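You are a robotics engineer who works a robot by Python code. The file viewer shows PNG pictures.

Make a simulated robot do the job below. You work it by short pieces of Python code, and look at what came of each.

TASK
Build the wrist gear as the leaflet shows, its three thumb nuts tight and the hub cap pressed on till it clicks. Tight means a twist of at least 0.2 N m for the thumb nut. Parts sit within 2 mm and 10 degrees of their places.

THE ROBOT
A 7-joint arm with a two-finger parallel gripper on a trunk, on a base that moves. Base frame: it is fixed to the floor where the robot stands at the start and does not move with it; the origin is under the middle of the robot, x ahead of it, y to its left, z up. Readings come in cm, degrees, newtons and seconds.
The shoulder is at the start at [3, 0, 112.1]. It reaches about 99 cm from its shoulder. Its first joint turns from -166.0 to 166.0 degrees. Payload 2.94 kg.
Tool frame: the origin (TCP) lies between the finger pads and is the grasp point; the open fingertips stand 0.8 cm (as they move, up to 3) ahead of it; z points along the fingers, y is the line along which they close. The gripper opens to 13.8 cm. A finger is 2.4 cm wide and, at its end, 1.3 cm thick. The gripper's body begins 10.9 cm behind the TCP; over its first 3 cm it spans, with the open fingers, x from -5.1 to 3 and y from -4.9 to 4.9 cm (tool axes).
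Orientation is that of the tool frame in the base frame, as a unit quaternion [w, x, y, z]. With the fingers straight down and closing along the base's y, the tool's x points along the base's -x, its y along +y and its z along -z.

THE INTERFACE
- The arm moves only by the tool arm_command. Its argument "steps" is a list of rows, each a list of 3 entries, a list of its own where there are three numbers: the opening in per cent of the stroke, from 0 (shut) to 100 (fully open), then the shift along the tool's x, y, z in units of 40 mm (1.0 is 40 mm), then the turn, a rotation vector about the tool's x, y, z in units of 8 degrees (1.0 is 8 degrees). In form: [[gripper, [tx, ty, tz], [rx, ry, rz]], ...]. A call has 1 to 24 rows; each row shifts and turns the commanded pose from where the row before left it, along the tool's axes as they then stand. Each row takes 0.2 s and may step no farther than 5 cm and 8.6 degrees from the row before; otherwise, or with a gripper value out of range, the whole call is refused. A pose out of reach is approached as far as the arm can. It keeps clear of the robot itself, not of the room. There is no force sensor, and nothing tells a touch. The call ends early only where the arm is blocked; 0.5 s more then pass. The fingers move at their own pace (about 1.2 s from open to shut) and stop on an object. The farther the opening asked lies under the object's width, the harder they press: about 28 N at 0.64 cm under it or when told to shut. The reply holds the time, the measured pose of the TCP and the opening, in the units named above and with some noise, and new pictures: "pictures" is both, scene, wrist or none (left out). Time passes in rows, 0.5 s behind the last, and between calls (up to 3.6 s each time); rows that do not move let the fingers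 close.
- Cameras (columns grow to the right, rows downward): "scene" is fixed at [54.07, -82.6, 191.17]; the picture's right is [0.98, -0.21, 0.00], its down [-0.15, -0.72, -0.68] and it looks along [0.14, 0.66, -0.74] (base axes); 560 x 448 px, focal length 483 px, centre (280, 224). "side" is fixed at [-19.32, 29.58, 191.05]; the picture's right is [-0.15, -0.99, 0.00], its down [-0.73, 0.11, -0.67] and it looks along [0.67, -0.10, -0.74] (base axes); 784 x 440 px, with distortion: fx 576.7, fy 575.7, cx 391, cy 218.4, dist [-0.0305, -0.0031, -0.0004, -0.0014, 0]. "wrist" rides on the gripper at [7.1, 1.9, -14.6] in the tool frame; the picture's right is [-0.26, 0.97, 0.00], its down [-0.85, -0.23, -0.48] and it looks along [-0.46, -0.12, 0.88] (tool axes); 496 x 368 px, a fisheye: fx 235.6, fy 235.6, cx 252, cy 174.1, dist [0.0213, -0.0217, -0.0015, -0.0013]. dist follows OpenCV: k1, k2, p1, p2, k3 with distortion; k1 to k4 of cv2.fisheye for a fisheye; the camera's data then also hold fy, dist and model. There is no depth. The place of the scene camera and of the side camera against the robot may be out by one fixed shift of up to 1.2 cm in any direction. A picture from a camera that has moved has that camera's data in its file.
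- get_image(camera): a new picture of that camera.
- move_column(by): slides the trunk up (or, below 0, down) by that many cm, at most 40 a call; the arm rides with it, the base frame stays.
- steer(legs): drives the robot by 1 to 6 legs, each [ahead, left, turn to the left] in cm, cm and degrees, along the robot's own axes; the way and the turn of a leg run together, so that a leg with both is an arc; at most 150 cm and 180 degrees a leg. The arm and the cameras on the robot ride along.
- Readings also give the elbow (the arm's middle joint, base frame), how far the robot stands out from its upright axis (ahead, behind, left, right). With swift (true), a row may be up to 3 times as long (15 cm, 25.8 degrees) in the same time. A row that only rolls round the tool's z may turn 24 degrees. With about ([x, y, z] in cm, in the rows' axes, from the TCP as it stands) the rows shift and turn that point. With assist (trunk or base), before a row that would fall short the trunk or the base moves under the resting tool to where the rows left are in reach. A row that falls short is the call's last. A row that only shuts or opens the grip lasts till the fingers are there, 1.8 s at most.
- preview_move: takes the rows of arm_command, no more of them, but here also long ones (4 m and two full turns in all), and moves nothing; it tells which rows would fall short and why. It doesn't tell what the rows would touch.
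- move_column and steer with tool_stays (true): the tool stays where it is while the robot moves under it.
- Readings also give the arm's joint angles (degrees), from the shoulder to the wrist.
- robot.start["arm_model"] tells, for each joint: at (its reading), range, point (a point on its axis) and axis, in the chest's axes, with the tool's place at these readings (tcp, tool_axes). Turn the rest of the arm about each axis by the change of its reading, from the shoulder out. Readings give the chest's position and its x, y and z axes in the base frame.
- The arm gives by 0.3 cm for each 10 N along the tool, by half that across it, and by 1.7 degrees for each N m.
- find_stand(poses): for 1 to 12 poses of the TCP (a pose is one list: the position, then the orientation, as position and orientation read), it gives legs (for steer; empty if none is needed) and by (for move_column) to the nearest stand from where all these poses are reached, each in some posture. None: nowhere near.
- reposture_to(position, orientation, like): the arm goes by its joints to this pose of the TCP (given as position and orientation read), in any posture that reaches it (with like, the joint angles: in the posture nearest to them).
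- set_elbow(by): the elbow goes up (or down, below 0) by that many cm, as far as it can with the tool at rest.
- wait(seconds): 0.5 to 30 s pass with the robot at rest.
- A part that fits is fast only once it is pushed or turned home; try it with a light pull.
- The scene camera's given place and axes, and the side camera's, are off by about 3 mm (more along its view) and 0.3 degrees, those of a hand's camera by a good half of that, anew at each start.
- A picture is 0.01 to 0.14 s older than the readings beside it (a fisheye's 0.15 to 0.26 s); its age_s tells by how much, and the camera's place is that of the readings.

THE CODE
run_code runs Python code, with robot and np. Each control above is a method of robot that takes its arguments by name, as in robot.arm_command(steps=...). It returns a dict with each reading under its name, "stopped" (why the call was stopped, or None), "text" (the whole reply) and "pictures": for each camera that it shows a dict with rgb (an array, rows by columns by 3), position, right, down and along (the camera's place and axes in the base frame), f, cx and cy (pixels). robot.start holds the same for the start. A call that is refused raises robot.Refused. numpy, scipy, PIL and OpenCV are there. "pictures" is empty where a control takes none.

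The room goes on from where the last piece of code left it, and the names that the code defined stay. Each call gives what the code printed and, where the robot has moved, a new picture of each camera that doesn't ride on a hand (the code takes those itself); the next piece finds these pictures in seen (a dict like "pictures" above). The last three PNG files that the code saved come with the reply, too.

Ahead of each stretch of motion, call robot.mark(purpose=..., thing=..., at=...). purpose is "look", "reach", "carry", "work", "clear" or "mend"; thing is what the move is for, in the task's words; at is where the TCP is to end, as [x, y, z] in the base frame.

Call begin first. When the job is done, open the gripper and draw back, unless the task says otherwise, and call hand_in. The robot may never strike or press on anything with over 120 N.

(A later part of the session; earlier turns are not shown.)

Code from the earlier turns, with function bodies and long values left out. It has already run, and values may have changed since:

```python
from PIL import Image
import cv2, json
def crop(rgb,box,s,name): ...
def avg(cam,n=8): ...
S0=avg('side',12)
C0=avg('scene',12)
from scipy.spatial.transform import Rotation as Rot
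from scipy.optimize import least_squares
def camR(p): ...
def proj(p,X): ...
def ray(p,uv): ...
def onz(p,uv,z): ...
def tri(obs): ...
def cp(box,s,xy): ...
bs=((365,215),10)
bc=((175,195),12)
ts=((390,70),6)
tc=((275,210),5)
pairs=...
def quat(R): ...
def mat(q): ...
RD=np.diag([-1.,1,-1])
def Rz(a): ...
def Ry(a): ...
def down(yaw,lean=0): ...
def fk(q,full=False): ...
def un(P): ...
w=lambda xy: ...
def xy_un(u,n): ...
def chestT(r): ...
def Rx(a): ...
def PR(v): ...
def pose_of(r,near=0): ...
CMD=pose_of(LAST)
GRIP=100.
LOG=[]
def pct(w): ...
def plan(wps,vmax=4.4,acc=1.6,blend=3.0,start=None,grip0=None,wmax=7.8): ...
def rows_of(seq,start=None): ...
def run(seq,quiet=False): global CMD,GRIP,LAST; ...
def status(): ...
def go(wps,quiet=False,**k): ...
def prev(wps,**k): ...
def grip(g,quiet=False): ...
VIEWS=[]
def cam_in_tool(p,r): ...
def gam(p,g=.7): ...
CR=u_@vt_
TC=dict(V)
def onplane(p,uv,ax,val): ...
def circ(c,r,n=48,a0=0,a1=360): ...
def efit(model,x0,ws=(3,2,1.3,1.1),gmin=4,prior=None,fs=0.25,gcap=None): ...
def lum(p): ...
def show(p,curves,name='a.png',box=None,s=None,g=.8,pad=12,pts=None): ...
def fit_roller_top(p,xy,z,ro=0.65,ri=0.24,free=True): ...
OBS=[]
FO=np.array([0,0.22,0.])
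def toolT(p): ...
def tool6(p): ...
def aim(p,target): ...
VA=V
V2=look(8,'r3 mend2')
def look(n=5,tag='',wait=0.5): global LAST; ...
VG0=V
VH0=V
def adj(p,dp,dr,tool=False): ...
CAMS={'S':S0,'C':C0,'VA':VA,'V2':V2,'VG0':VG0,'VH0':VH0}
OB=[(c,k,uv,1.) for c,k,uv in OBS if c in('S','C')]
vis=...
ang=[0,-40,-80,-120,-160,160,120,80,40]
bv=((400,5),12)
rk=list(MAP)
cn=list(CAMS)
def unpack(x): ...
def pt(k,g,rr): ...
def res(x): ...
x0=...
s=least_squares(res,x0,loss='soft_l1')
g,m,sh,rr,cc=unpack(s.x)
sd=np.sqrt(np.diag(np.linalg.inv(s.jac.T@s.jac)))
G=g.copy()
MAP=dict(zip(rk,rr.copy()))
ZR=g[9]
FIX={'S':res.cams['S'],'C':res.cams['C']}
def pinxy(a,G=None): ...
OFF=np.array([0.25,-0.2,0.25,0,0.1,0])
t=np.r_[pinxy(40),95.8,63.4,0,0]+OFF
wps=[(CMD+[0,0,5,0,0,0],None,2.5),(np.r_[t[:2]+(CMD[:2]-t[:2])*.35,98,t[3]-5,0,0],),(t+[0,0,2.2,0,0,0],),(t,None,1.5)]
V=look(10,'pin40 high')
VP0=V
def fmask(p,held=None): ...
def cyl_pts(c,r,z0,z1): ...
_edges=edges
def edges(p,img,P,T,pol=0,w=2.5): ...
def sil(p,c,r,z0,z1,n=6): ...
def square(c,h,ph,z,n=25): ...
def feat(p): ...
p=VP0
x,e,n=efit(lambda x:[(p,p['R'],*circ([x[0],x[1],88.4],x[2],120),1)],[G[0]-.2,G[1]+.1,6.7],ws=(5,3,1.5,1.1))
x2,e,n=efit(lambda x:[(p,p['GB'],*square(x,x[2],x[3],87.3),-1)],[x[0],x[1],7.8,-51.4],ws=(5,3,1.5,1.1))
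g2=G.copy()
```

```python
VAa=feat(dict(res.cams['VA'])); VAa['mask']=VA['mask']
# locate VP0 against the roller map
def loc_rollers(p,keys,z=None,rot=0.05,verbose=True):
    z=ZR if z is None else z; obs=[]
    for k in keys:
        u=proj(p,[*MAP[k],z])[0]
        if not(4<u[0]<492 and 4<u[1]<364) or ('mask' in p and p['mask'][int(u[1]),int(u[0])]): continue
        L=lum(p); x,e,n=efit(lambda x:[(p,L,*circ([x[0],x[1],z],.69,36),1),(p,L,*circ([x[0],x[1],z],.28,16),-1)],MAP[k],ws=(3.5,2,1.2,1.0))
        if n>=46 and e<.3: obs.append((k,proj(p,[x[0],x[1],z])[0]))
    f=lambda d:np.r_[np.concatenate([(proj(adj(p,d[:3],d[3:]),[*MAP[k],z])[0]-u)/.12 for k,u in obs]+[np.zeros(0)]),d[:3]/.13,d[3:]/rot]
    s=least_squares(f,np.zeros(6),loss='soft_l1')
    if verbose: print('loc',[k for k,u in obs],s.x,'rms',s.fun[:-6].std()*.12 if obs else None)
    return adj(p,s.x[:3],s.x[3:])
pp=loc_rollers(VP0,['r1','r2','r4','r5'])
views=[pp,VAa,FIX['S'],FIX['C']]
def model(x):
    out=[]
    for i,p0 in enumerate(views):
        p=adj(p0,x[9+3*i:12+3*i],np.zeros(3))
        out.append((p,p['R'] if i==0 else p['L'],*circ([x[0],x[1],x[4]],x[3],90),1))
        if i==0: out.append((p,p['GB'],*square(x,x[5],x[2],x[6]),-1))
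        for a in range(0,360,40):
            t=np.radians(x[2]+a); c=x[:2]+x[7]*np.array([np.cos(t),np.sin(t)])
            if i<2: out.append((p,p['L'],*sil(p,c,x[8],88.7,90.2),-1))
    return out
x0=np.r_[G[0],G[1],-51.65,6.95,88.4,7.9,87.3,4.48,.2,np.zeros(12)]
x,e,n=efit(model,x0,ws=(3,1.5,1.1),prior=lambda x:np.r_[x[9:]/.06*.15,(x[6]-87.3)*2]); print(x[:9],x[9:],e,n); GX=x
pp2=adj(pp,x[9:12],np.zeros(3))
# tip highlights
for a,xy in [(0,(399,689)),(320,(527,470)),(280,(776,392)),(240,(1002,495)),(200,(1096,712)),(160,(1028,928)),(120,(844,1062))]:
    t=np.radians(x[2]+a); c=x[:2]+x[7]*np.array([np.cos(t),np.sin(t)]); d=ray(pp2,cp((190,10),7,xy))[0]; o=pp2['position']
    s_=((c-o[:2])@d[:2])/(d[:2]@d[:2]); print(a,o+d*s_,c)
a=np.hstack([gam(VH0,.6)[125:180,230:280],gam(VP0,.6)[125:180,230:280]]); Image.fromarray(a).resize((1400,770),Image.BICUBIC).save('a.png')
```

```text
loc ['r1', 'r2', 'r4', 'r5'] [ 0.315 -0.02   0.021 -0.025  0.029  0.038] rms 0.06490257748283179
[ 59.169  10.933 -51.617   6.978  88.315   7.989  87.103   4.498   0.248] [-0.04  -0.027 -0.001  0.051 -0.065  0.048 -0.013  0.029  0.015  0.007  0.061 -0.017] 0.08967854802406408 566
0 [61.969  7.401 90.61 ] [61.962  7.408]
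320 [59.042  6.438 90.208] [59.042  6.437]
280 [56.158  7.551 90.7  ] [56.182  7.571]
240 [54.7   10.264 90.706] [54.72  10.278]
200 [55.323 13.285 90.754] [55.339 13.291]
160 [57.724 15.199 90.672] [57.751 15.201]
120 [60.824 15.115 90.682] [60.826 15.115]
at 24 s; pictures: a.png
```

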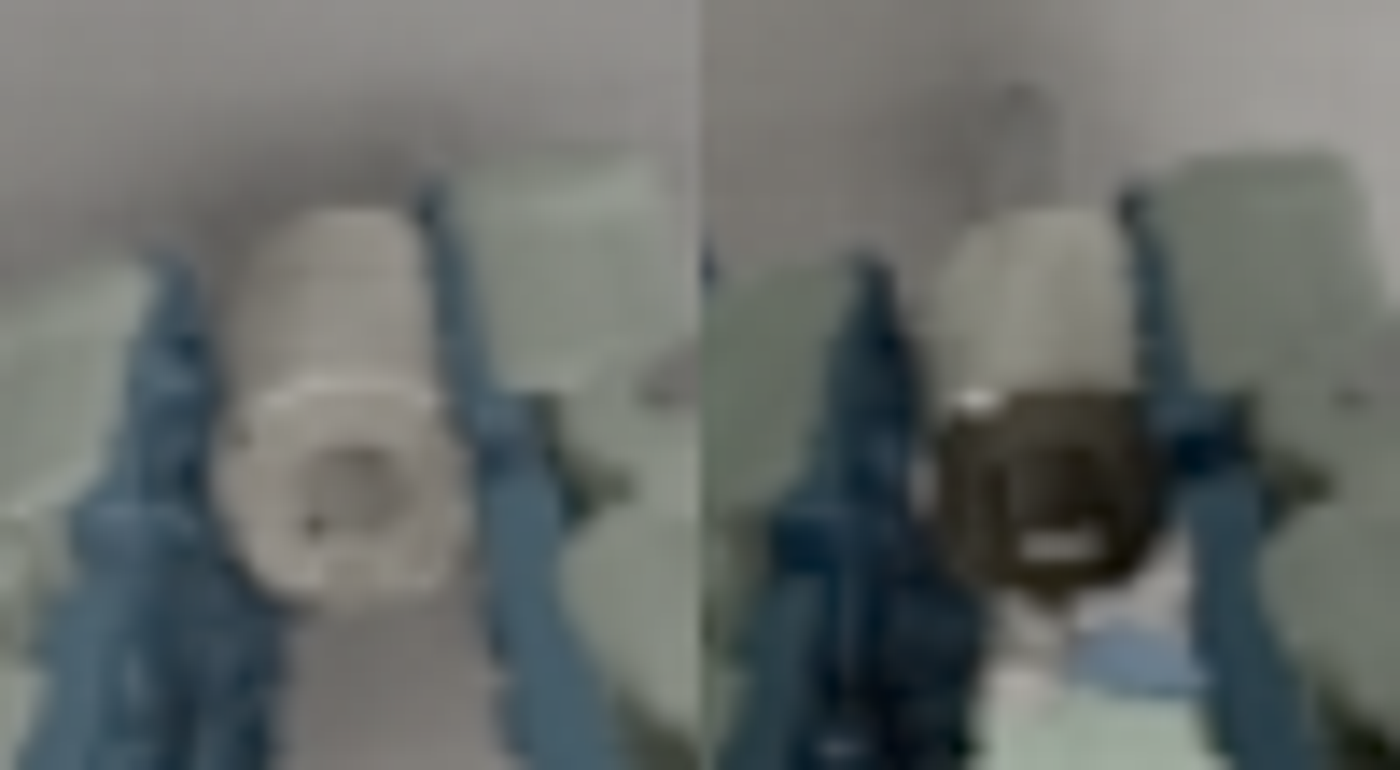

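```python
G[:3]=GX[:3]; G[3]=4.5; ZP=88.31; ZT=90.72; HR=2.55
BASE=dict(Rp=6.985,h=7.995,zs=87.1)
def loc_base(p,held=None,verbose=True,plate=True,extra=None):
    feat(p); p['mask']=fmask(p,held)
    if extra is not None: p['mask']=p['mask']|extra
    def model(d):
        q=adj(p,d[:3],d[3:]); o=[(q,p['GB'],*square(G,BASE['h'],G[2],BASE['zs'],30),-1)]
        if plate: o.append((q,p['R'],*circ([G[0],G[1],ZP],BASE['Rp'],150),1))
        return o
    d,e,n=efit(model,np.zeros(6),ws=(5,2.5,1.4,1.1),prior=lambda d:np.r_[d[:3]/.3*.15,d[3:]/.04*.15*2])
    if verbose: print('loc_base',d,'med %.3f n %d'%(e,n))
    return adj(p,d[:3],d[3:])
pH=res.cams['VH0']; X=onz(pH,(254.9,159.5),ZR)[0]; tp,R=toolT(pH); top=R.T@(X-tp); ax=R.T@[0,0,-1]; ax[1]=0; print(top,ax)
HELD=dict(pt=top+ax*HR,ax=ax)
def held_world(q):
    tp,R=toolT(q); return tp+R@HELD['pt'], R@HELD['ax']
def align(q,target,yaw=None,level=True):
    """new CMD that puts the held point on target with its axis plumb"""
    tp,R=toolT(q); Rn=R
    if level:
        a=R@HELD['ax']; a/=np.linalg.norm(a); Rn=Rot.from_rotvec(np.cross(a,[0,0,-1])).as_matrix()@R
    if yaw is not None: Rn=Rz(yaw)@Rn
    y,pp,s=Rot.from_matrix(Rn@RD.T).as_euler('ZYX',degrees=True); y=q['cmd'][3]+(y-q['cmd'][3]+180)%360-180
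    return aim(q,np.r_[np.array(target)-Rn@HELD['pt'],y,-pp,s])
HM=cyl_pts([0,0],.8,.8,3.8)
q=loc_base(VP0,HM); print(held_world(q),pinxy(40))
t=align(q,[*pinxy(40),ZT+0.3]); print(t,t-CMD)
go([(t,None,1.0)])
V=look(6,'pin40 low'); q=loc_base(V,HM); b,a=held_world(q); print(b-[*pinxy(40),ZT],a)
show(q,[circ([*G[:2],ZP],7,150)[0],sil(q,pinxy(40),.24,ZP,ZT)[0],circ(b,.7)[0]],box=(220,110,300,190))
```

```text
[ 0.036 -0.013  1.099] [-0.006  0.     1.   ]
loc_base [ 0.256 -0.07   0.032  0.017 -0.019  0.036] med 0.080 n 193
(array([63.409, 10.032, 92.307]), array([-0.001,  0.009, -1.   ])) [63.577 10.027]
[63.94   9.861 94.763 63.399 -0.323 -0.297] [ 0.163  0.028 -1.287 -0.001 -0.423 -0.297]
t 24.5 meas [63.85   9.73  94.63  63.501 -0.353  0.083] err [-0.09  -0.131 -0.133  0.101 -0.03   0.381] w 1.37 q [-51.9, 32.1, 4.2, 96.0, -2.9, 52.4, -5.9] chest [31.64, -32.49, 112.08]
loc_base [ 0.072 -0.167  0.08   0.016 -0.007  0.   ] med 0.082 n 192
[ 0.113 -0.235  0.329] [-0.  0. -1.]
at 25 s; pictures: scene, side, a.png
```

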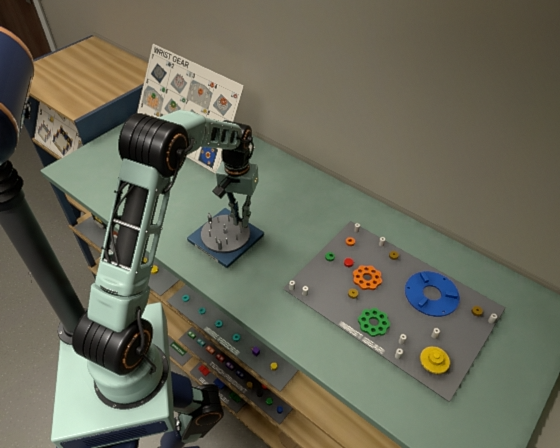

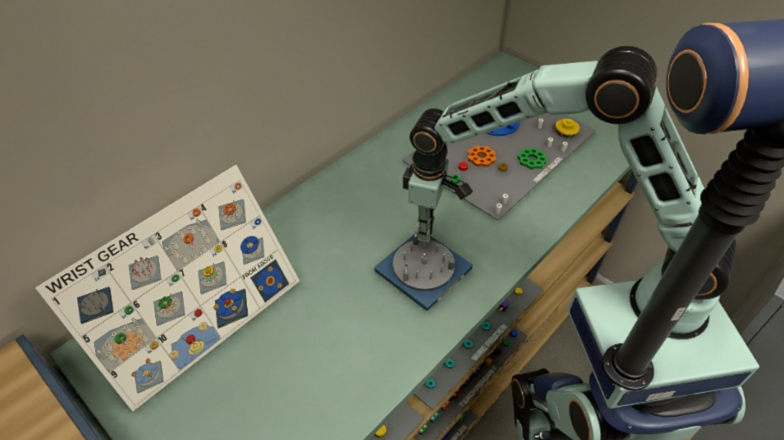

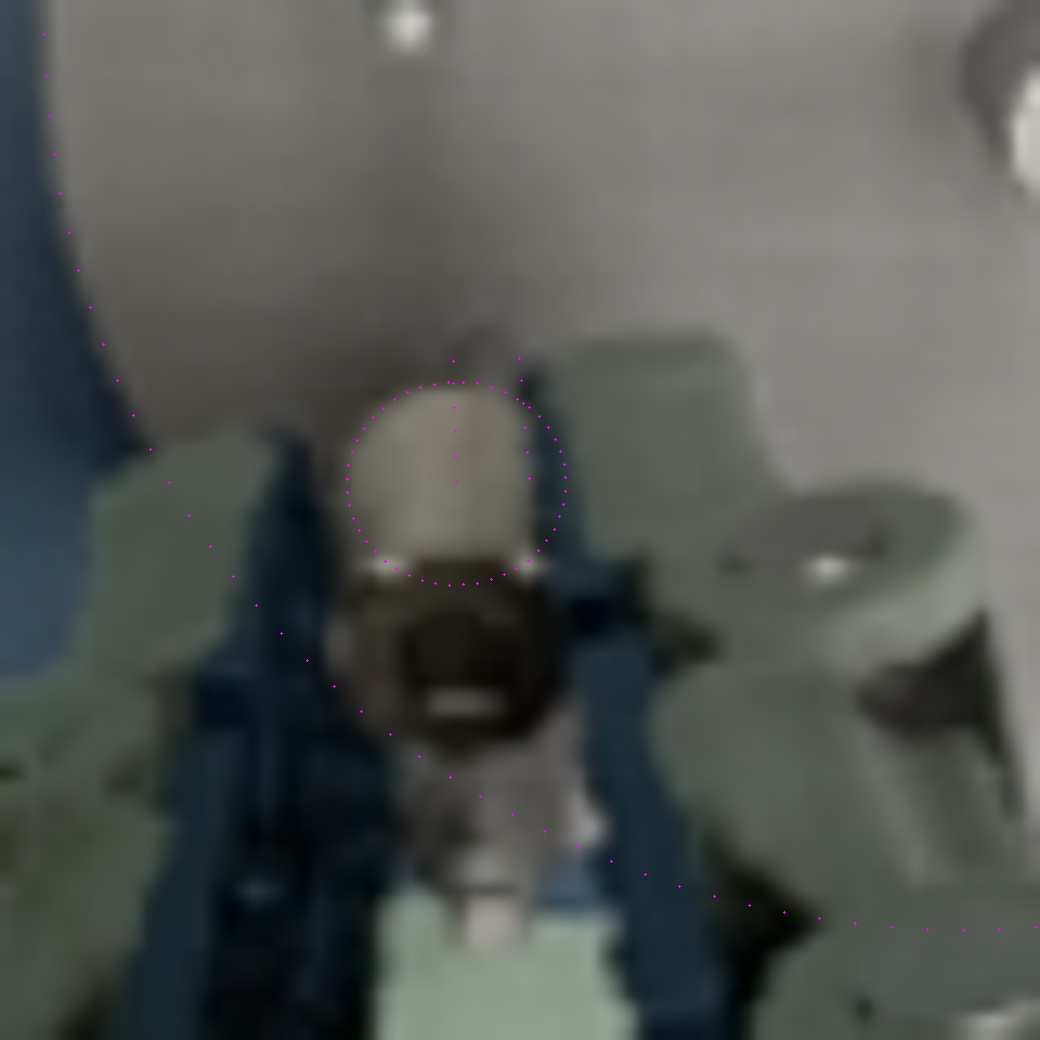

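```python
def err(q,xy,z=None):
    b,a=held_world(q); return b-[*xy,ZT if z is None else z], np.degrees(a[:2]/np.linalg.norm(a))
q0=q; t=align(q,[*pinxy(40),ZT+0.2],level=False); print(t-CMD)
go([(t,None,1.0)])
V=look(6,'pin40 low2'); q=loc_base(V,HM); print(*err(q,pinxy(40)), tool6(q)-tool6(q0))
for c,gp,r in LOG[-3:]: 
    cc,Rc=chestT(r); f,Rf=fk(np.array(r['joint angles'])); print(c,cc+Rc@f,r['chest axes'],r['robot x, y, heading'])
```

```text
[-0.113  0.235 -0.129  0.     0.     0.   ]
t 25.5 meas [63.78  10.01  94.54  63.501 -0.511  0.046] err [-0.046 -0.085 -0.093  0.101 -0.188  0.343] w 1.37 q [-52.1, 32.5, 4.2, 95.7, -2.9, 52.4, -5.6] chest [31.65, -32.47, 112.08]
loc_base [ 0.188 -0.071 -0.019  0.021 -0.012  0.013] med 0.071 n 192
[0.028 0.065 0.243] [-0.059 -0.049] [-0.083  0.303 -0.087  0.001 -0.06   0.008]
[63.776  9.833 96.05  63.4    0.1    0.   ] [63.623 10.078 95.972] [[1.0, 0.0062, 0.0], [-0.0062, 1.0, 0.0], [0.0, 0.0, 1.0]] [31.33, -32.78, 0.3]
[63.94   9.861 94.763 63.399 -0.323 -0.297] [63.914  9.89  94.717] [[1.0, 0.0062, 0.0001], [-0.0062, 1.0, 0.0001], [-0.0001, -0.0001, 1.0]] [31.33, -32.78, 0.3]
[63.826 10.095 94.633 63.399 -0.323 -0.297] [63.84  10.11  94.505] [[1.0, 0.0062, 0.0], [-0.0062, 1.0, 0.0], [0.0, 0.0, 1.0]] [31.33, -32.78, 0.3]
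at 26 s; pictures: scene, side
```

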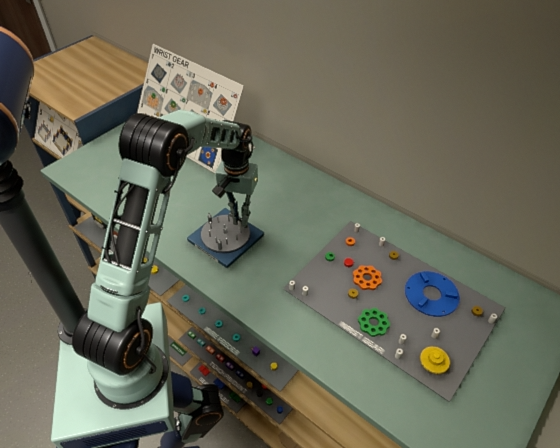

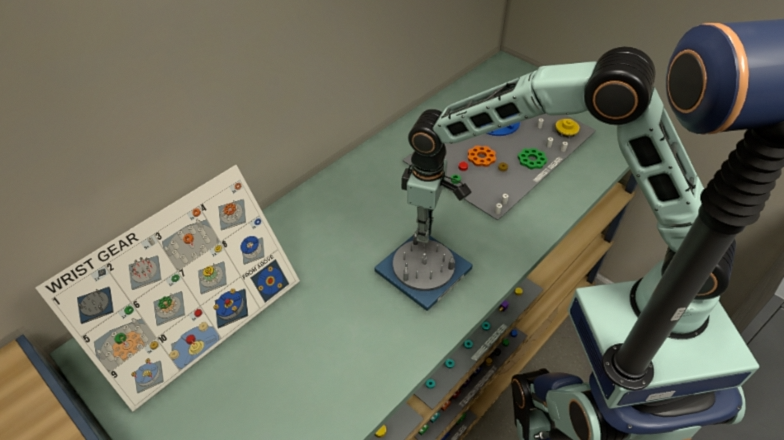

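```python
t=align(q,[*pinxy(40),ZT-0.8],level=False); print(t-CMD)
go([(t,None,0.4)])
V=look(6,'pin40 in'); q=loc_base(V,HM); b,a=held_world(q); print(*err(q,pinxy(40)))
show(q,[circ([*G[:2],ZP],7,150)[0],circ(b,.7)[0],circ(b-a*HR,.7)[0]],box=(220,110,300,190))
```

```text
[-0.028 -0.065 -1.043  0.     0.     0.   ]
t 26.9 meas [63.71   9.91  93.52  63.501 -0.353  0.083] err [-0.088 -0.12  -0.071  0.101 -0.03   0.381] w 1.37 q [-52.0, 33.2, 4.2, 96.5, -3.0, 50.9, -5.6] chest [31.65, -32.48, 112.08]
loc_base [ 0.177 -0.149 -0.035  0.211 -0.007  0.022] med 0.067 n 189
[-0.023 -0.091 -0.817] [-0.095  0.147]
at 27 s; pictures: scene, side, a.png
```

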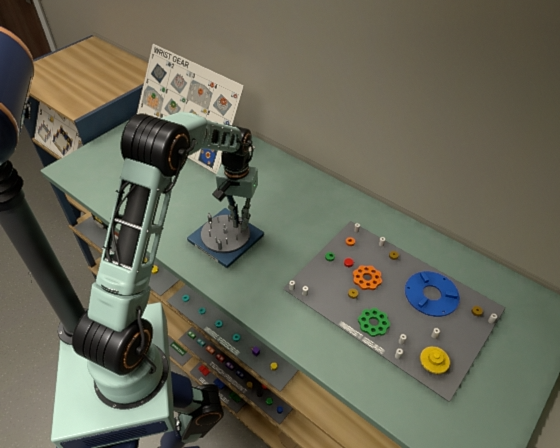

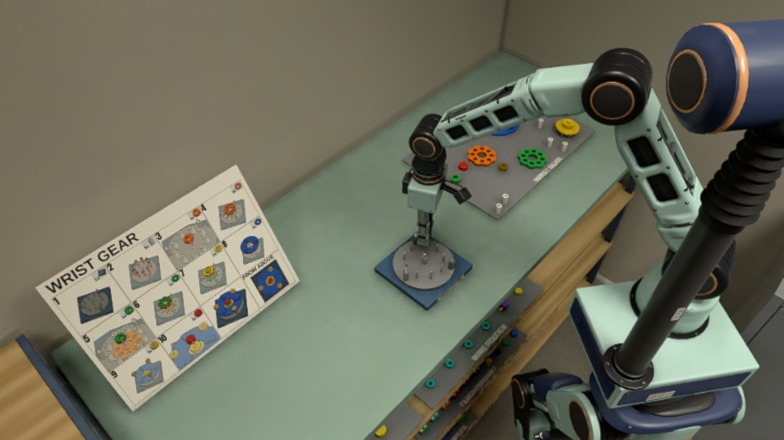

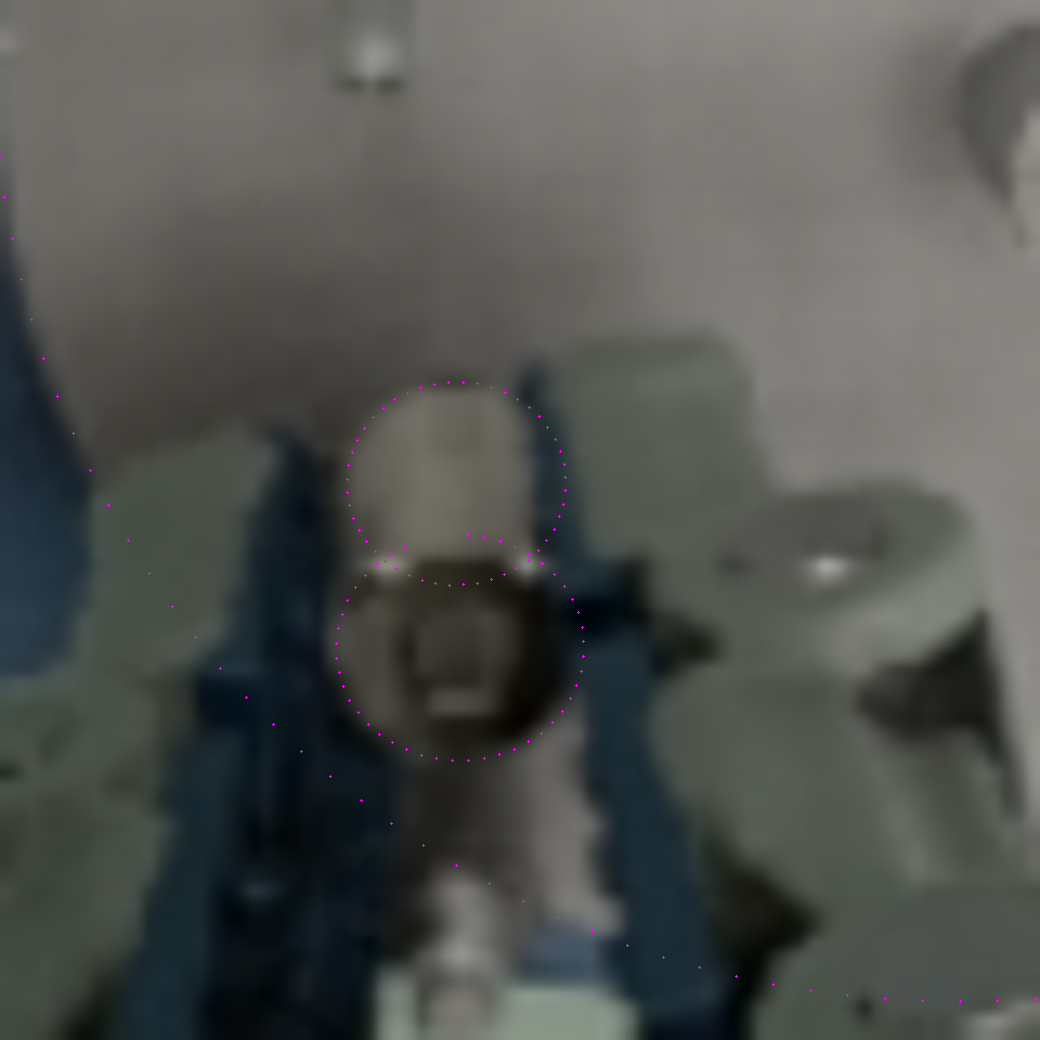

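```python
def loc_base(p,held=None,verbose=True,plate=True,extra=None):
    feat(p); p['mask']=fmask(p,held)
    if extra is not None: p['mask']=p['mask']|extra
    def model(d):
        q=adj(p,d[:3],DR); o=[(q,p['GB'],*square(G,BASE['h'],G[2],BASE['zs'],30),-1)]
        if plate: o.append((q,p['R'],*circ([G[0],G[1],ZP],BASE['Rp'],150),1))
        return o
    d,e,n=efit(model,np.array([.15,-.08,0]),ws=(5,2.5,1.4,1.1),prior=lambda d:d/.3*.05)
    if verbose: print('loc_base',d,'med %.3f n %d'%(e,n))
    return adj(p,d[:3],DR)
DR=np.zeros(3)
q=loc_base(V,HM); print(*err(q,pinxy(40)))
t=align(q,[*pinxy(40),ZP-0.05],level=False); t[:2]=CMD[:2]+.5*(t[:2]-CMD[:2]); print(t-CMD)
robot.mark(purpose='carry',thing='first roller',at=[*map(float,t[:3])])
go([(t,None,0.6)])
V=look(4,'pin40 seat'); q=loc_base(V,HM); print(*err(q,pinxy(40),ZP))
robot.mark(purpose='clear',thing='first roller',at=[*map(float,t[:3])])
grip(pct(2.3))
V=look(6,'pin40 rel'); q=loc_base(V,HM); x,e,n=fit_roller_top(dict(q,mask=V['mask']&False),pinxy(40),ZP+HR); print(x,pinxy(40),e,n)
show(q,[circ([*G[:2],ZP],7,150)[0],circ([*pinxy(40),ZP],.7)[0],circ([*pinxy(40),ZP+HR],.7)[0]],box=(220,110,300,190))
```

```text
loc_base [ 0.179 -0.068  0.002] med 0.077 n 190
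[-0.021 -0.079 -0.801] [-0.102 -0.064]
[ 0.011  0.039 -1.659  0.     0.     0.   ]
t 28.5 meas [63.71   9.91  92.02  63.501 -0.353  0.083] err [-0.099 -0.16   0.088  0.101 -0.03   0.381] w 1.37 q [-52.1, 34.6, 4.2, 96.9, -3.2, 49.0, -5.4] chest [31.64, -32.5, 112.09]
loc_base [ 0.207 -0.051  0.162] med 0.100 n 190
[ 0.001 -0.023  0.099] [-0.061 -0.097]
t 29.6 meas [63.81   9.95  91.92  63.501 -0.353  0.083] err [ 0.001 -0.12  -0.012  0.101 -0.03   0.381] w 2.28 q [-52.1, 34.7, 4.2, 97.0, -3.2, 48.9, -5.4] chest [31.65, -32.48, 112.07]
loc_base [ 0.069 -0.056  0.076] med 0.108 n 188
[63.62  10.06   0.681  0.329] [63.577 10.027] 0.13214201346590249 44
at 30 s; pictures: scene, side, a.png
```

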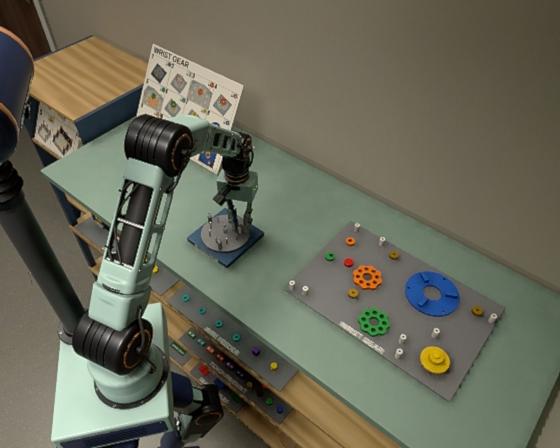

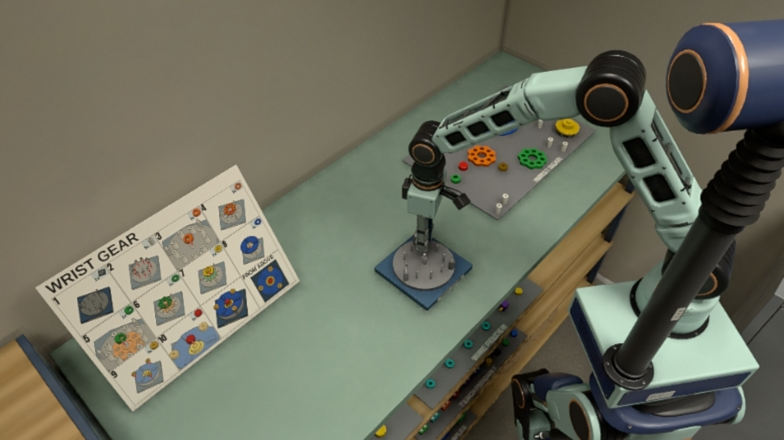

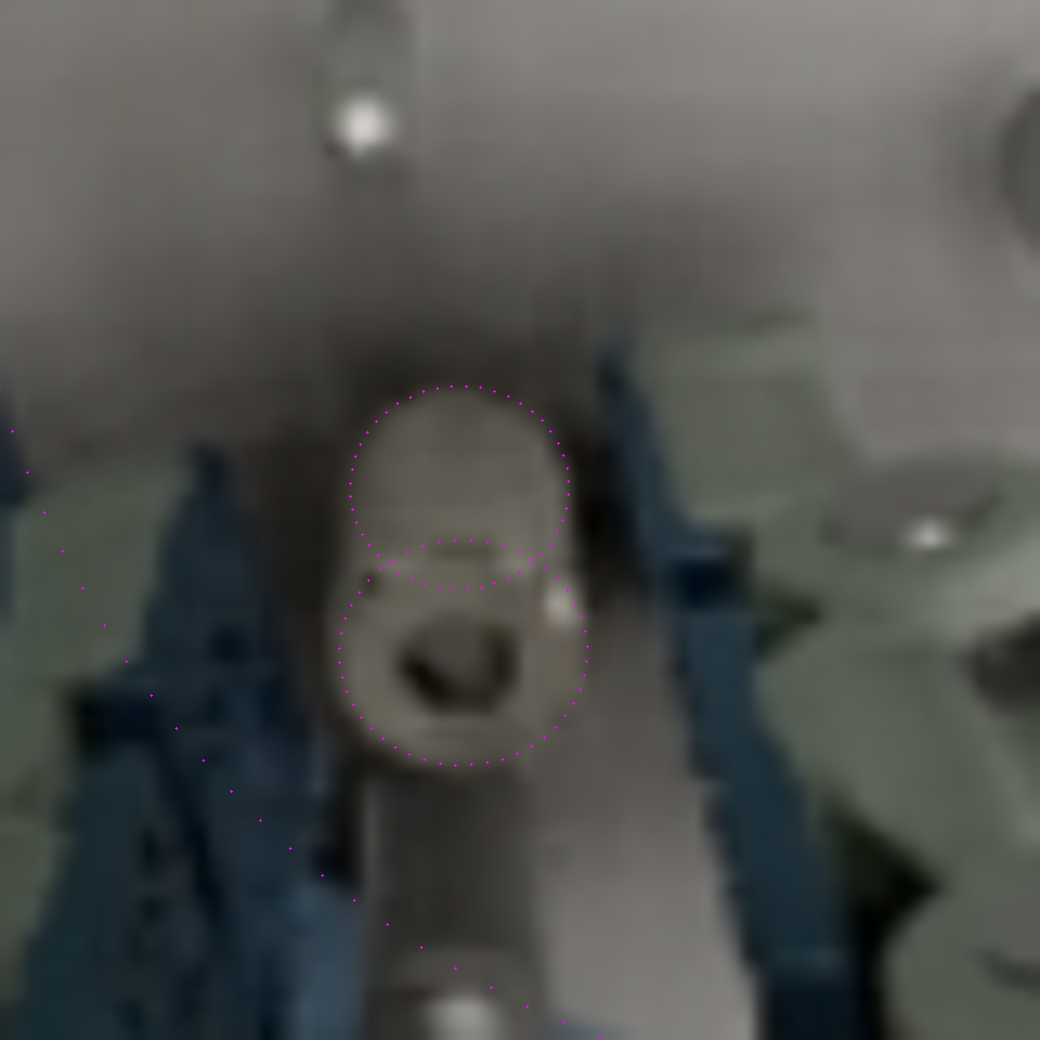

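```python
def feat(p):
    f=p['rgbf']; r,g_,b=f[...,0],f[...,1],f[...,2]; s=r+g_+b+30
    p['L']=f.mean(2); p['RB']=r-b; p['GB']=g_-b; p['R']=r; p['GR']=g_-r; p['BR']=b-r; p['Y']=(r+g_)/2-b; p['RG']=r-g_; return p
MV={}
for c in ('VA','V2','VG0','VH0'):
    p=feat(dict(res.cams[c])); p['mask']=fmask(p,HM if c=='VH0' else None); MV[c]=p
p=feat(dict(pp2)); p['mask']=fmask(p,HM); MV['VP0']=p
for c in 'SC': feat(FIX[c])
ALLV=list(MV.values())+[FIX['S'],FIX['C']]
def approx(k):
    return tri([(FIX['S'],cp(*ts,pairs[k][0])),(FIX['C'],cp(*tc,pairs[k][1]))])[0]
AP={k:approx(k) for k in pairs if k[0]!='r'}; print(AP)
def rect(c,hu,hn,ph,z,n=40):
    P=[];T=[]
    for k in range(4):
        a=np.radians(ph+90*k); e=np.array([np.cos(a),np.sin(a)]); t=np.array([-e[1],e[0]]); h,l=(hu,hn) if k%2==0 else (hn,hu)
        for s in np.linspace(-.96,.96,n): P.append([*(np.array(c[:2])+h*e+l*s*t),z]); T.append([*t,0])
    return np.array(P),np.array(T)
c0=np.mean([AP[k] for k in ('m1','m2','m3','m4')],0)
MAT,e,n=efit(lambda x:[(p,p['GR'],*rect(x,x[2],x[3],x[4],x[5]),-1) for p in ALLV],[c0[0],c0[1],23.7,15.8,-51.6,86.1],ws=(4,2.5,1.4,1.1),gmin=2); print('mat',MAT,e,n)
def facing(p,P,T,far=True):
    """keep rim points whose outward normal points away from the camera (true top-face silhouettes)"""
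    N=np.stack([T[:,1],-T[:,0]],1); d=P[:,:2]-p['position'][:2]; k=(N*d).sum(1)>0
    return k if far else ~k
def arc(p,c,r,far,n=24,span=80):
    d=np.array(c[:2])-p['position'][:2]; a=np.degrees(np.arctan2(d[1],d[0]))+(0 if far else 180); return circ(c,r,n,a-span,a+span)
def puck(p,ch,c,r,z0,z1,n=24,span=75):
    return [(p,p[ch],*arc(p,[c[0],c[1],z1],r,True,n,span),1),(p,p[ch],*arc(p,[c[0],c[1],z0],r,False,n,span),1)]
ZM=MAT[5]
x,e,n=efit(lambda x:sum([puck(p,'BR',x,x[2],ZM,x[3],40,60)+[(p,p['BR'],*arc(p,[x[0],x[1],x[3]],x[4],False),-1),(p,p['BR'],*arc(p,[x[0],x[1],ZM],x[4],True),-1)] for p in ALLV],[]),[*AP['cover'][:2],7,86.7,2.2]); print('cover',x,e,n); COV=x
PK={}
for k,ch,r,z1 in [('ocam','RB',1.2,87.1),('gcam','GR',1.2,87.1),('cap','RG',1.1,87.3),('n1','RB',1.2,87.6),('n2','RB',1.2,87.6),('n3','RB',1.2,87.6)]:
    x,e,n=efit(lambda x:sum([puck(p,ch,x,x[2],ZM,x[3]) for p in ALLV],[]),[*AP[k][:2],r,z1],gmin=3); print(k,x,e,n); PK[k]=x
ims=[show(MV[c],[circ([*PK[k][:2],z],PK[k][2],24)[0] for z in (ZM,PK[k][3])],None,pad=6).resize((450,450)) for k,c in [('ocam','VA'),('gcam','VG0'),('cap','VP0'),('n2','VA'),('n1','VP0'),('n2','VP0')]]
def sheet(ims,name,nc=3):
    w,h=ims[0].size; S=Image.new('RGB',(w*nc,h*int(np.ceil(len(ims)/nc))))
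    for i,im in enumerate(ims): S.paste(im,(w*(i%nc),h*(i//nc)))
    S.save(name)
sheet(ims,'a.png')
```

```text
{'m1': array([96.496,  9.597, 85.947]), 'm2': array([125.709, -27.731,  86.326]), 'm3': array([101.213, -47.331,  85.949]), 'm4': array([ 71.612, -10.019,  86.071]), 'ocam': array([93.645,  1.382, 87.149]), 'gcam': array([86.377, -2.666, 87.119]), 'cap': array([90.856, -5.723, 87.256]), 'n1': array([103.756,  -6.149,  87.553]), 'n2': array([ 88.592, -15.941,  87.516]), 'n3': array([117.781, -27.587,  87.476]), 'odisc': array([ 94.18 , -11.648,  87.177]), 'gdisc': array([ 91.257, -24.988,  87.163]), 'cover': array([109.237, -19.822,  86.673]), 'hub': array([101.249, -38.156,  89.915])}
mat [ 98.799 -18.834  24.013  15.952 -51.679  85.967] 0.15123357951722427 812
cover [109.351 -19.888   6.741  86.779   2.593] 0.21430064585621725 647
ocam [93.739  1.39   1.056 87.271] 0.22965103446631985 187
gcam [86.453 -2.635  1.136 87.283] 0.2505992840734265 207
cap [90.951 -5.798  1.074 87.353] 0.24432346875048871 196
n1 [104.241  -6.191   0.669  87.586] 0.1844984849615423 140
n2 [ 88.707 -16.054   1.051  87.606] 0.2940134559438638 184
n3 [118.242 -27.703   0.652  87.609] 0.22016702502911653 284
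at 30 s; pictures: a.png
```

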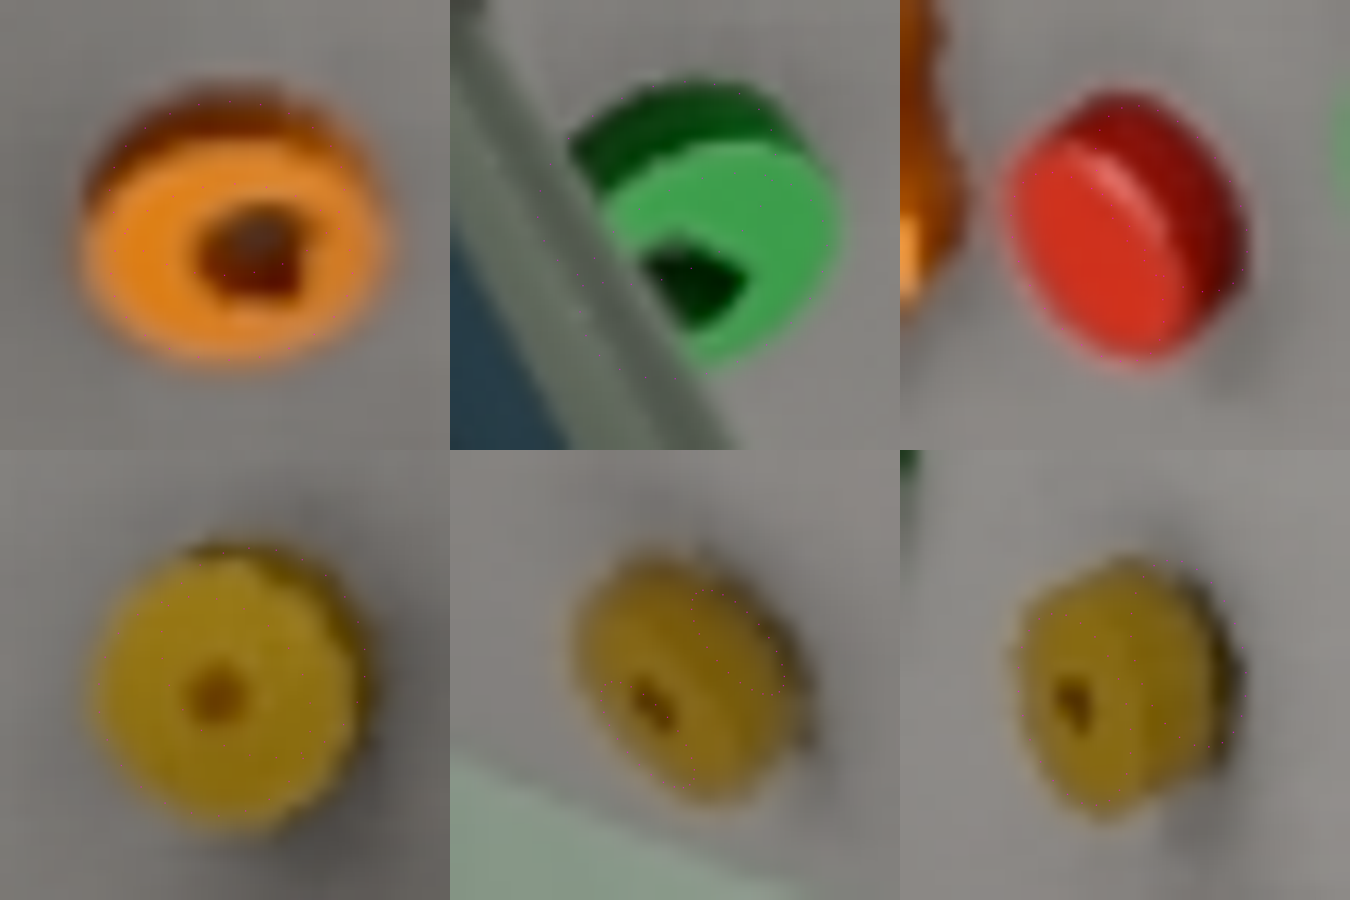

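```python
HR=2.6; LEFT=['r1','r2','r4','r5','r6','r7','r8','r9']; COVER_ON_MAT=True
def loc_mat(p,held=None,skip=(),verbose=True):
    feat(p); p['mask']=fmask(p,held)
    def model(d):
        q=adj(p,d[:3],DR); o=[(q,p['GR'],*rect(MAT,MAT[2],MAT[3],MAT[4],MAT[5],70),-1)]
        if COVER_ON_MAT: x=COV; o+=puck(q,'BR',x,x[2],ZM,x[3],30,60)+[(q,p['BR'],*arc(q,[x[0],x[1],x[3]],x[4],False,12),-1),(q,p['BR'],*arc(q,[x[0],x[1],ZM],x[4],True,12),-1)]
        for k in LEFT:
            if k not in skip: o+=[(q,p['L'],*circ([*MAP[k],ZR],.69,24),1),(q,p['L'],*circ([*MAP[k],ZR],.28,10),-1)]
        return o
    d,e,n=efit(model,np.zeros(3),ws=(4,2.5,1.4,1.1),gmin=2.5,prior=lambda d:d/.12*.3)
    if verbose: print('loc_mat',d,'med %.3f n %d'%(e,n))
    return adj(p,d[:3],DR)
TIP=2.3
def roller_pose(xy,yaw,lean,depth=1.25):
    v=np.r_[xy,ZR-depth,yaw,lean,0]; v[:3]-=PR(v)[:,2]*TIP; return v
def find_roller(q,xy):
    L=q['L']; p=dict(q); p.pop('mask',None)
    x,e,n=efit(lambda x:[(p,L,*circ([x[0],x[1],ZR],.69,36),1),(p,L,*circ([x[0],x[1],ZR],.28,16),-1)],xy,ws=(3,2,1.2,1.0))
    return x,e,n
def offs(v):
    d=v[:2]-np.array([34.65,-32.5]); return np.array([0.2,-0.1,0.15+0.004*(np.linalg.norm(d)-50),0,0,0])
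def reach_roller(k,yaw,lean,op=2.8,up=2.4,depth=1.25):
    v=roller_pose(MAP[k],yaw,lean,depth); t=v+offs(v)+[0,0,up,0,0,0]
    a=CMD.copy(); a[2]+=4.2
    mid=a+(t-a)*.3; mid[2]=max(a[2]+1.2,t[2]+2); b=a+(t-a)*.9; b[2]=t[2]+2
    wps=[(a,None,2.0),(mid,pct(op)),(b,),(t,None,2.0)]
    robot.mark(purpose='reach',thing='roller',at=[*map(float,v[:3])]); return wps
wps=reach_roller('r9',-8,36,op=2.6,up=3.4); prev(wps)
go(wps)
V=look(6,'r9 hover'); q=loc_mat(V,skip=['r9']); x,e,n=find_roller(q,MAP['r9']); print(x,MAP['r9'],e,n,tool6(q))
show(q,[circ([*x,ZR],.69)[0],circ([*x,ZR-HR],.69)[0],rect(MAT,MAT[2],MAT[3],MAT[4],MAT[5],70)[0]],box=(130,60,370,260))
```

```text
21 rows; every row is in reach
t 34.8 meas [119.3   -30.4    92.75   -8.06   35.746  -0.053] err [ 0.279  0.137 -0.286 -0.06  -0.254 -0.053] w 2.61 q [-9.8, 69.4, -20.3, 39.5, 15.3, 37.7, 7.5] chest [31.64, -32.46, 112.03]
loc_mat [-0.215 -0.009  0.015] med 0.126 n 98
[120.154 -30.757] [120.16  -30.625] 0.18022742601881278 49 [119.097 -30.355  92.761  -8.057  35.969  -0.06 ]
at 35 s; pictures: scene, side, a.png
```

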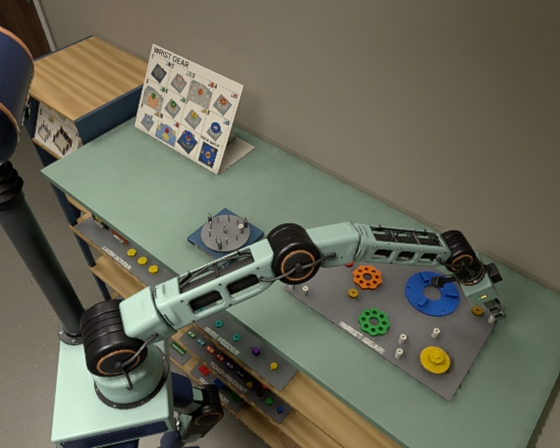

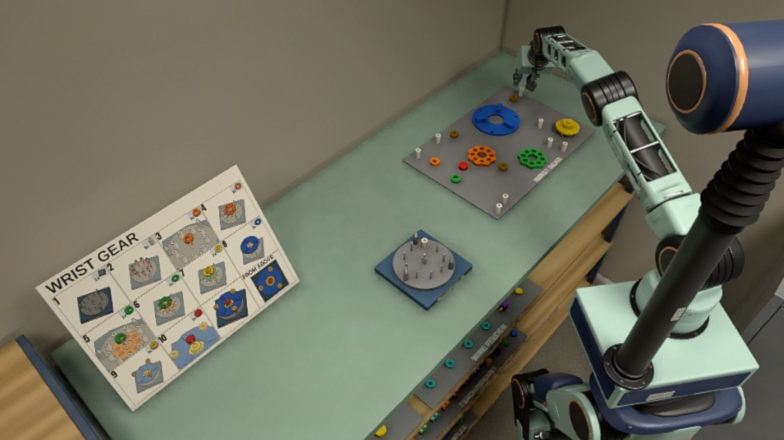

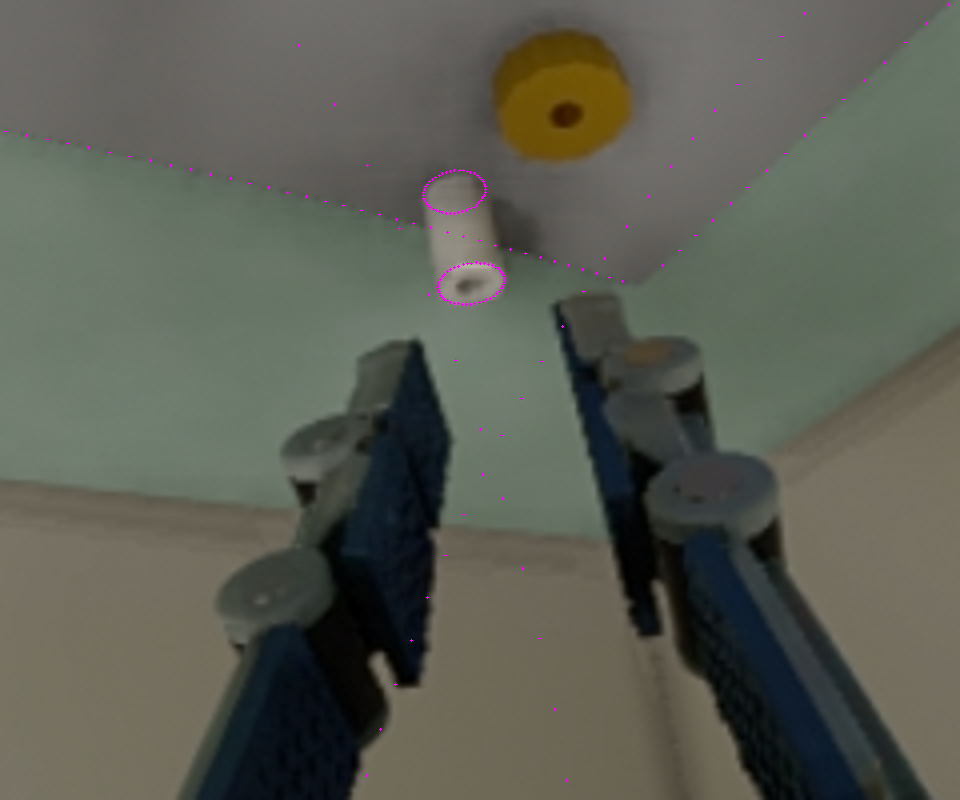

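```python
_proj=proj
def proj(p,X):
    u=_proj(p,X)
    if p.get('model')=='fisheye':
        X=np.atleast_2d(np.array(X,float)); d=X-p['position']; c=d@camR(p)[2]/np.linalg.norm(d,axis=1)
        u=np.where((c<0.3)[:,None],np.array([-50.,-50.])+u*1e-3,u)
    return u
q=loc_mat(V,skip=['r9']); x,e,n=find_roller(q,MAP['r9']); MV['r9h']=q
y,e,n=efit(lambda y:[(q,q['RB'],*arc(q,[y[0],y[1],87.55],y[2],True,30,85),1),(q,q['L'],*circ([y[0],y[1],87.55],y[3],16),-1)],[117.8,-27.6,1.2,.3],ws=(4,2,1.2)); print('n3',y,e,n,(y[:2]-x)@Rz(-8)[:2,:2])
t=aim(q,roller_pose(x,-8,36,1.12)); print(t-CMD)
go([(t+[0,0,1.8,0,0,0],),(t,None,0.8)],blend=1)
V=look(6,'r9 grasp'); q=loc_mat(V,skip=['r9']); x,e,n=find_roller(q,x); tp,R=toolT(q); print(x,e,n,'in tool',R.T@(np.r_[x,ZR]-tp),tool6(q))
show(q,[circ([*x,ZR],.69)[0],circ([*x,ZR-HR],.69)[0]],box=(200,100,320,220))
```

```text
loc_mat [-0.194 -0.013 -0.001] med 0.125 n 96
n3 [117.723 -27.71    1.245   0.326] 0.09852871273345623 46 [-2.83   2.677]
[-0.303 -0.209 -3.265  0.057  0.031  0.06 ]
t 36.4 meas [118.6   -31.02   89.55   -7.928  35.858  -0.087] err [-0.118 -0.275 -0.222  0.015 -0.174 -0.147] w 2.61 q [-9.8, 69.9, -19.4, 43.9, 15.5, 32.8, 6.5] chest [31.65, -32.48, 112.03]
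loc_mat [-0.06  -0.246 -0.092] med 0.125 n 90
[120.183 -30.719] 0.17095859711928585 40 in tool [-0.755  0.333  1.459] [118.685 -30.846  89.479  -8.     35.844   0.056]
at 37 s; pictures: scene, side, a.png
```

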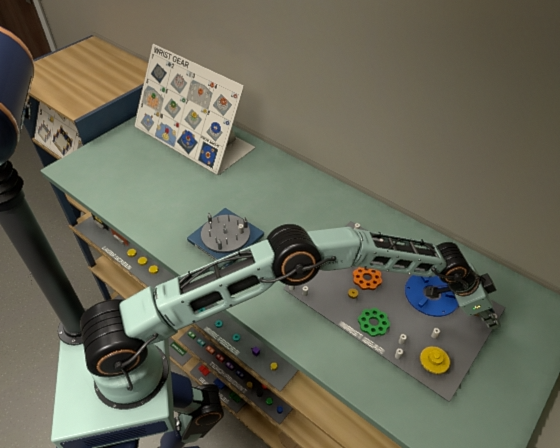

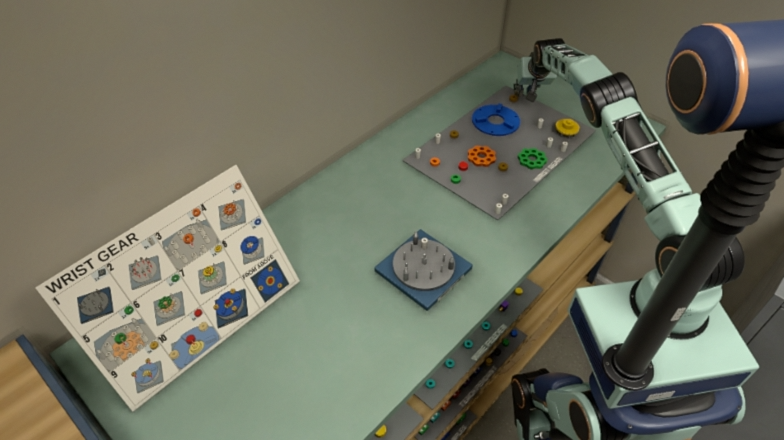

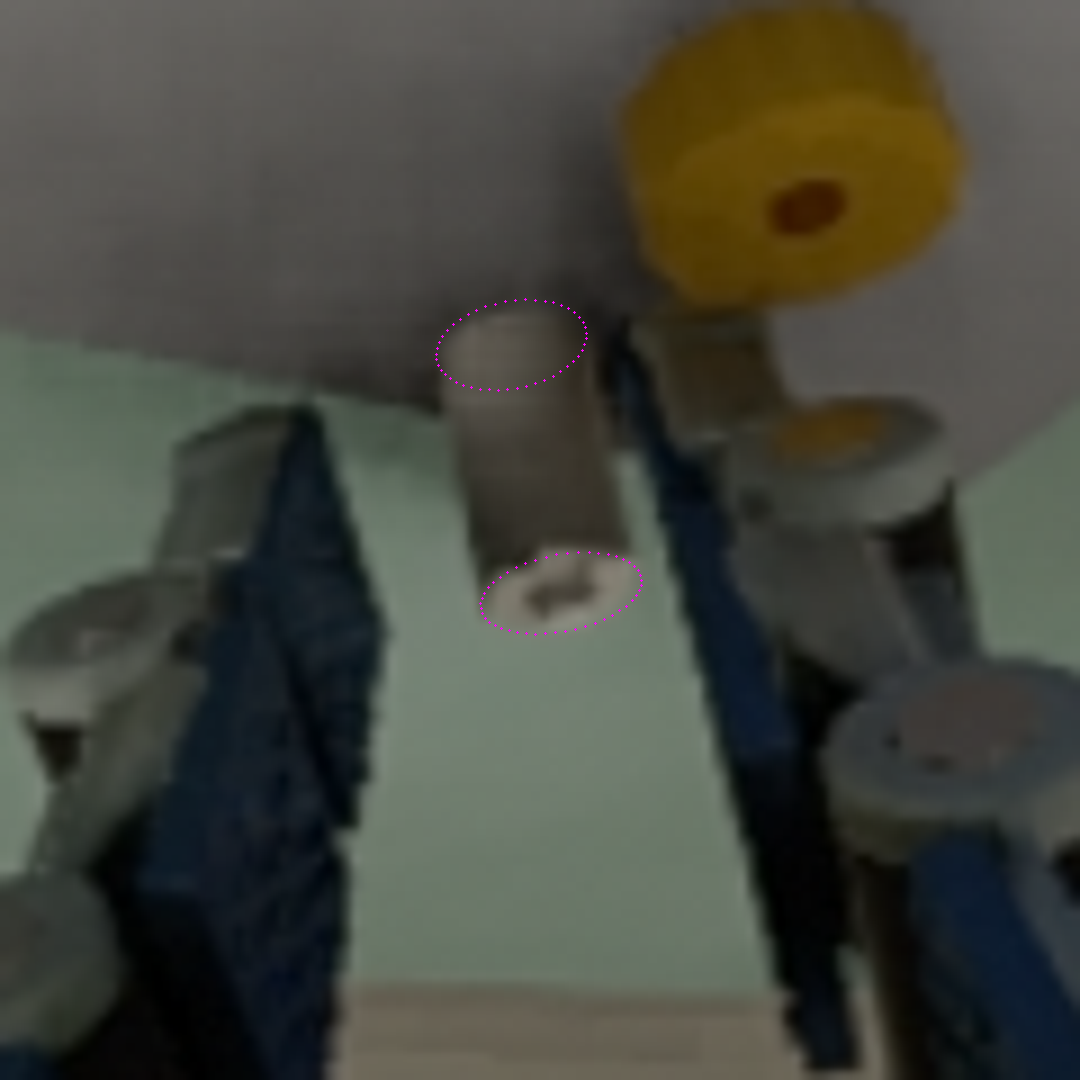

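```python
def fkw(r):
    cc,Rc=chestT(r); f,Rf=fk(np.array(r['joint angles'])); return cc+Rc@f
pc=None
for p in VIEWS[2:]:
    e=fkw(p['r'])-p['cmd'][:3]; d=p['cmd'][:2]-[34.65,-32.5]; d/=np.linalg.norm(d); M=np.array([[d[0],d[1],0],[-d[1],d[0],0],[0,0,1]])
    print('%-12s'%p['tag'],p['r']['time_s'],'fk err r,t,z',M@e,' reading',M@(np.array(p['r']['position'])-p['cmd'][:3]),' move',M@(p['cmd'][:3]-pc) if pc is not None else None); pc=p['cmd'][:3]
```

```text
r3 low       12.3 fk err r,t,z [-0.263  0.059 -0.247]  reading [-0.208 -0.047 -0.116]  move None
r3 grasp     14.2 fk err r,t,z [-0.086 -0.205  0.667]  reading [-0.031 -0.285  0.833]  move [-1.486 -5.737 -3.008]
r3 mend      15.2 fk err r,t,z [-0.069  0.002 -0.189]  reading [-0.222 -0.005 -0.027]  move [0.  0.  2.7]
r3 mend2     15.2 fk err r,t,z [-0.069  0.002 -0.189]  reading [-0.222 -0.005 -0.027]  move [0. 0. 0.]
r3 grasp     18.4 fk err r,t,z [ 0.032  0.129 -0.113]  reading [-0.011 -0.07  -0.163]  move [-0.336 -1.988 -3.035]
r3 held      20.2 fk err r,t,z [ 0.052  0.085 -0.222]  reading [-0.099 -0.018 -0.203]  move [0. 0. 0.]
pin40 high   23.6 fk err r,t,z [ 0.036  0.266 -0.13 ]  reading [ 0.044  0.196 -0.11 ]  move [ 8.26  31.417  5.997]
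pin40 low    25.0 fk err r,t,z [-0.093 -0.05  -0.156]  reading [-0.109  0.034 -0.123]  move [ 0.116 -0.118 -1.287]
pin40 low2   26.0 fk err r,t,z [-0.038  0.083 -0.087]  reading [-0.113 -0.021 -0.083]  move [ 0.129  0.226 -0.129]
pin40 in     27.4 fk err r,t,z [-0.035 -0.067 -0.038]  reading [-0.149  0.005 -0.071]  move [-0.07  -0.013 -1.043]
pin40 seat   29.0 fk err r,t,z [-0.021  0.004  0.083]  reading [-0.187 -0.009  0.088]  move [ 0.038  0.013 -1.659]
pin40 rel    30.1 fk err r,t,z [-0.084  0.008 -0.071]  reading [-0.104 -0.06  -0.002]  move [0. 0. 0.]
r9 hover     35.3 fk err r,t,z [ 0.356  0.062 -0.324]  reading [ 0.29   0.08  -0.306]  move [ 54.253 -41.88    1.105]
r9 grasp     36.9 fk err r,t,z [ 0.001 -0.195 -0.283]  reading [-0.124 -0.282 -0.202]  move [-0.307 -0.202 -3.265]
at 37 s; pictures: none, as the robot has not moved
```

```python
def trans(p):
    """transient tracking error in xy (model pose minus command), less its steady part"""
    e=fkw(p['r'])-p['cmd'][:3]; d=p['cmd'][:2]-[34.65,-32.5]; d/=np.linalg.norm(d)
    return np.r_[e[:2]+0.03*d,0,0,0,0]
QG=q
t=CMD.copy(); t[:3]+=R[:,1]*0.333; t+=0.6*trans(V)*[0,1,0,0,0,0]; print(t-CMD)
run([(t,GRIP),(t,GRIP),(t,pct(0.8))])
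V=look(8,'r9 held'); q=loc_mat(V,HM,skip=['r9']); x,e,n=find_roller(q,x); tp,R=toolT(q); print(x,e,n,'in tool',R.T@(np.r_[x,ZR]-tp),tool6(q),fkw(V['r']),V['r']['position'],tool6(V))
show(q,[circ([*x,ZR],.69)[0],circ([*x,ZR-HR],.69)[0]],box=(215,115,295,195),g=.6)
```

```text
[0.046 0.213 0.    0.    0.    0.   ]
t 38.5 meas [118.78  -30.73   89.51   -7.975  35.959   0.056] err [ 0.016 -0.198 -0.262 -0.032 -0.073 -0.003] w 1.35 q [-10.0, 70.2, -19.6, 43.4, 15.5, 33.0, 6.8] chest [31.65, -32.48, 112.03]
loc_mat [-0.155 -0.085  0.018] med 0.139 n 92
[120.19  -30.791] 0.24648197046497644 32 in tool [-0.837  0.009  1.521] [118.634 -30.58   89.479  -8.023  35.916  -0.014] [118.812 -30.69   89.45 ] [118.78, -30.73, 89.51] [118.789 -30.495  89.461  -8.023  35.916  -0.014]
at 39 s; pictures: scene, side, a.png
```

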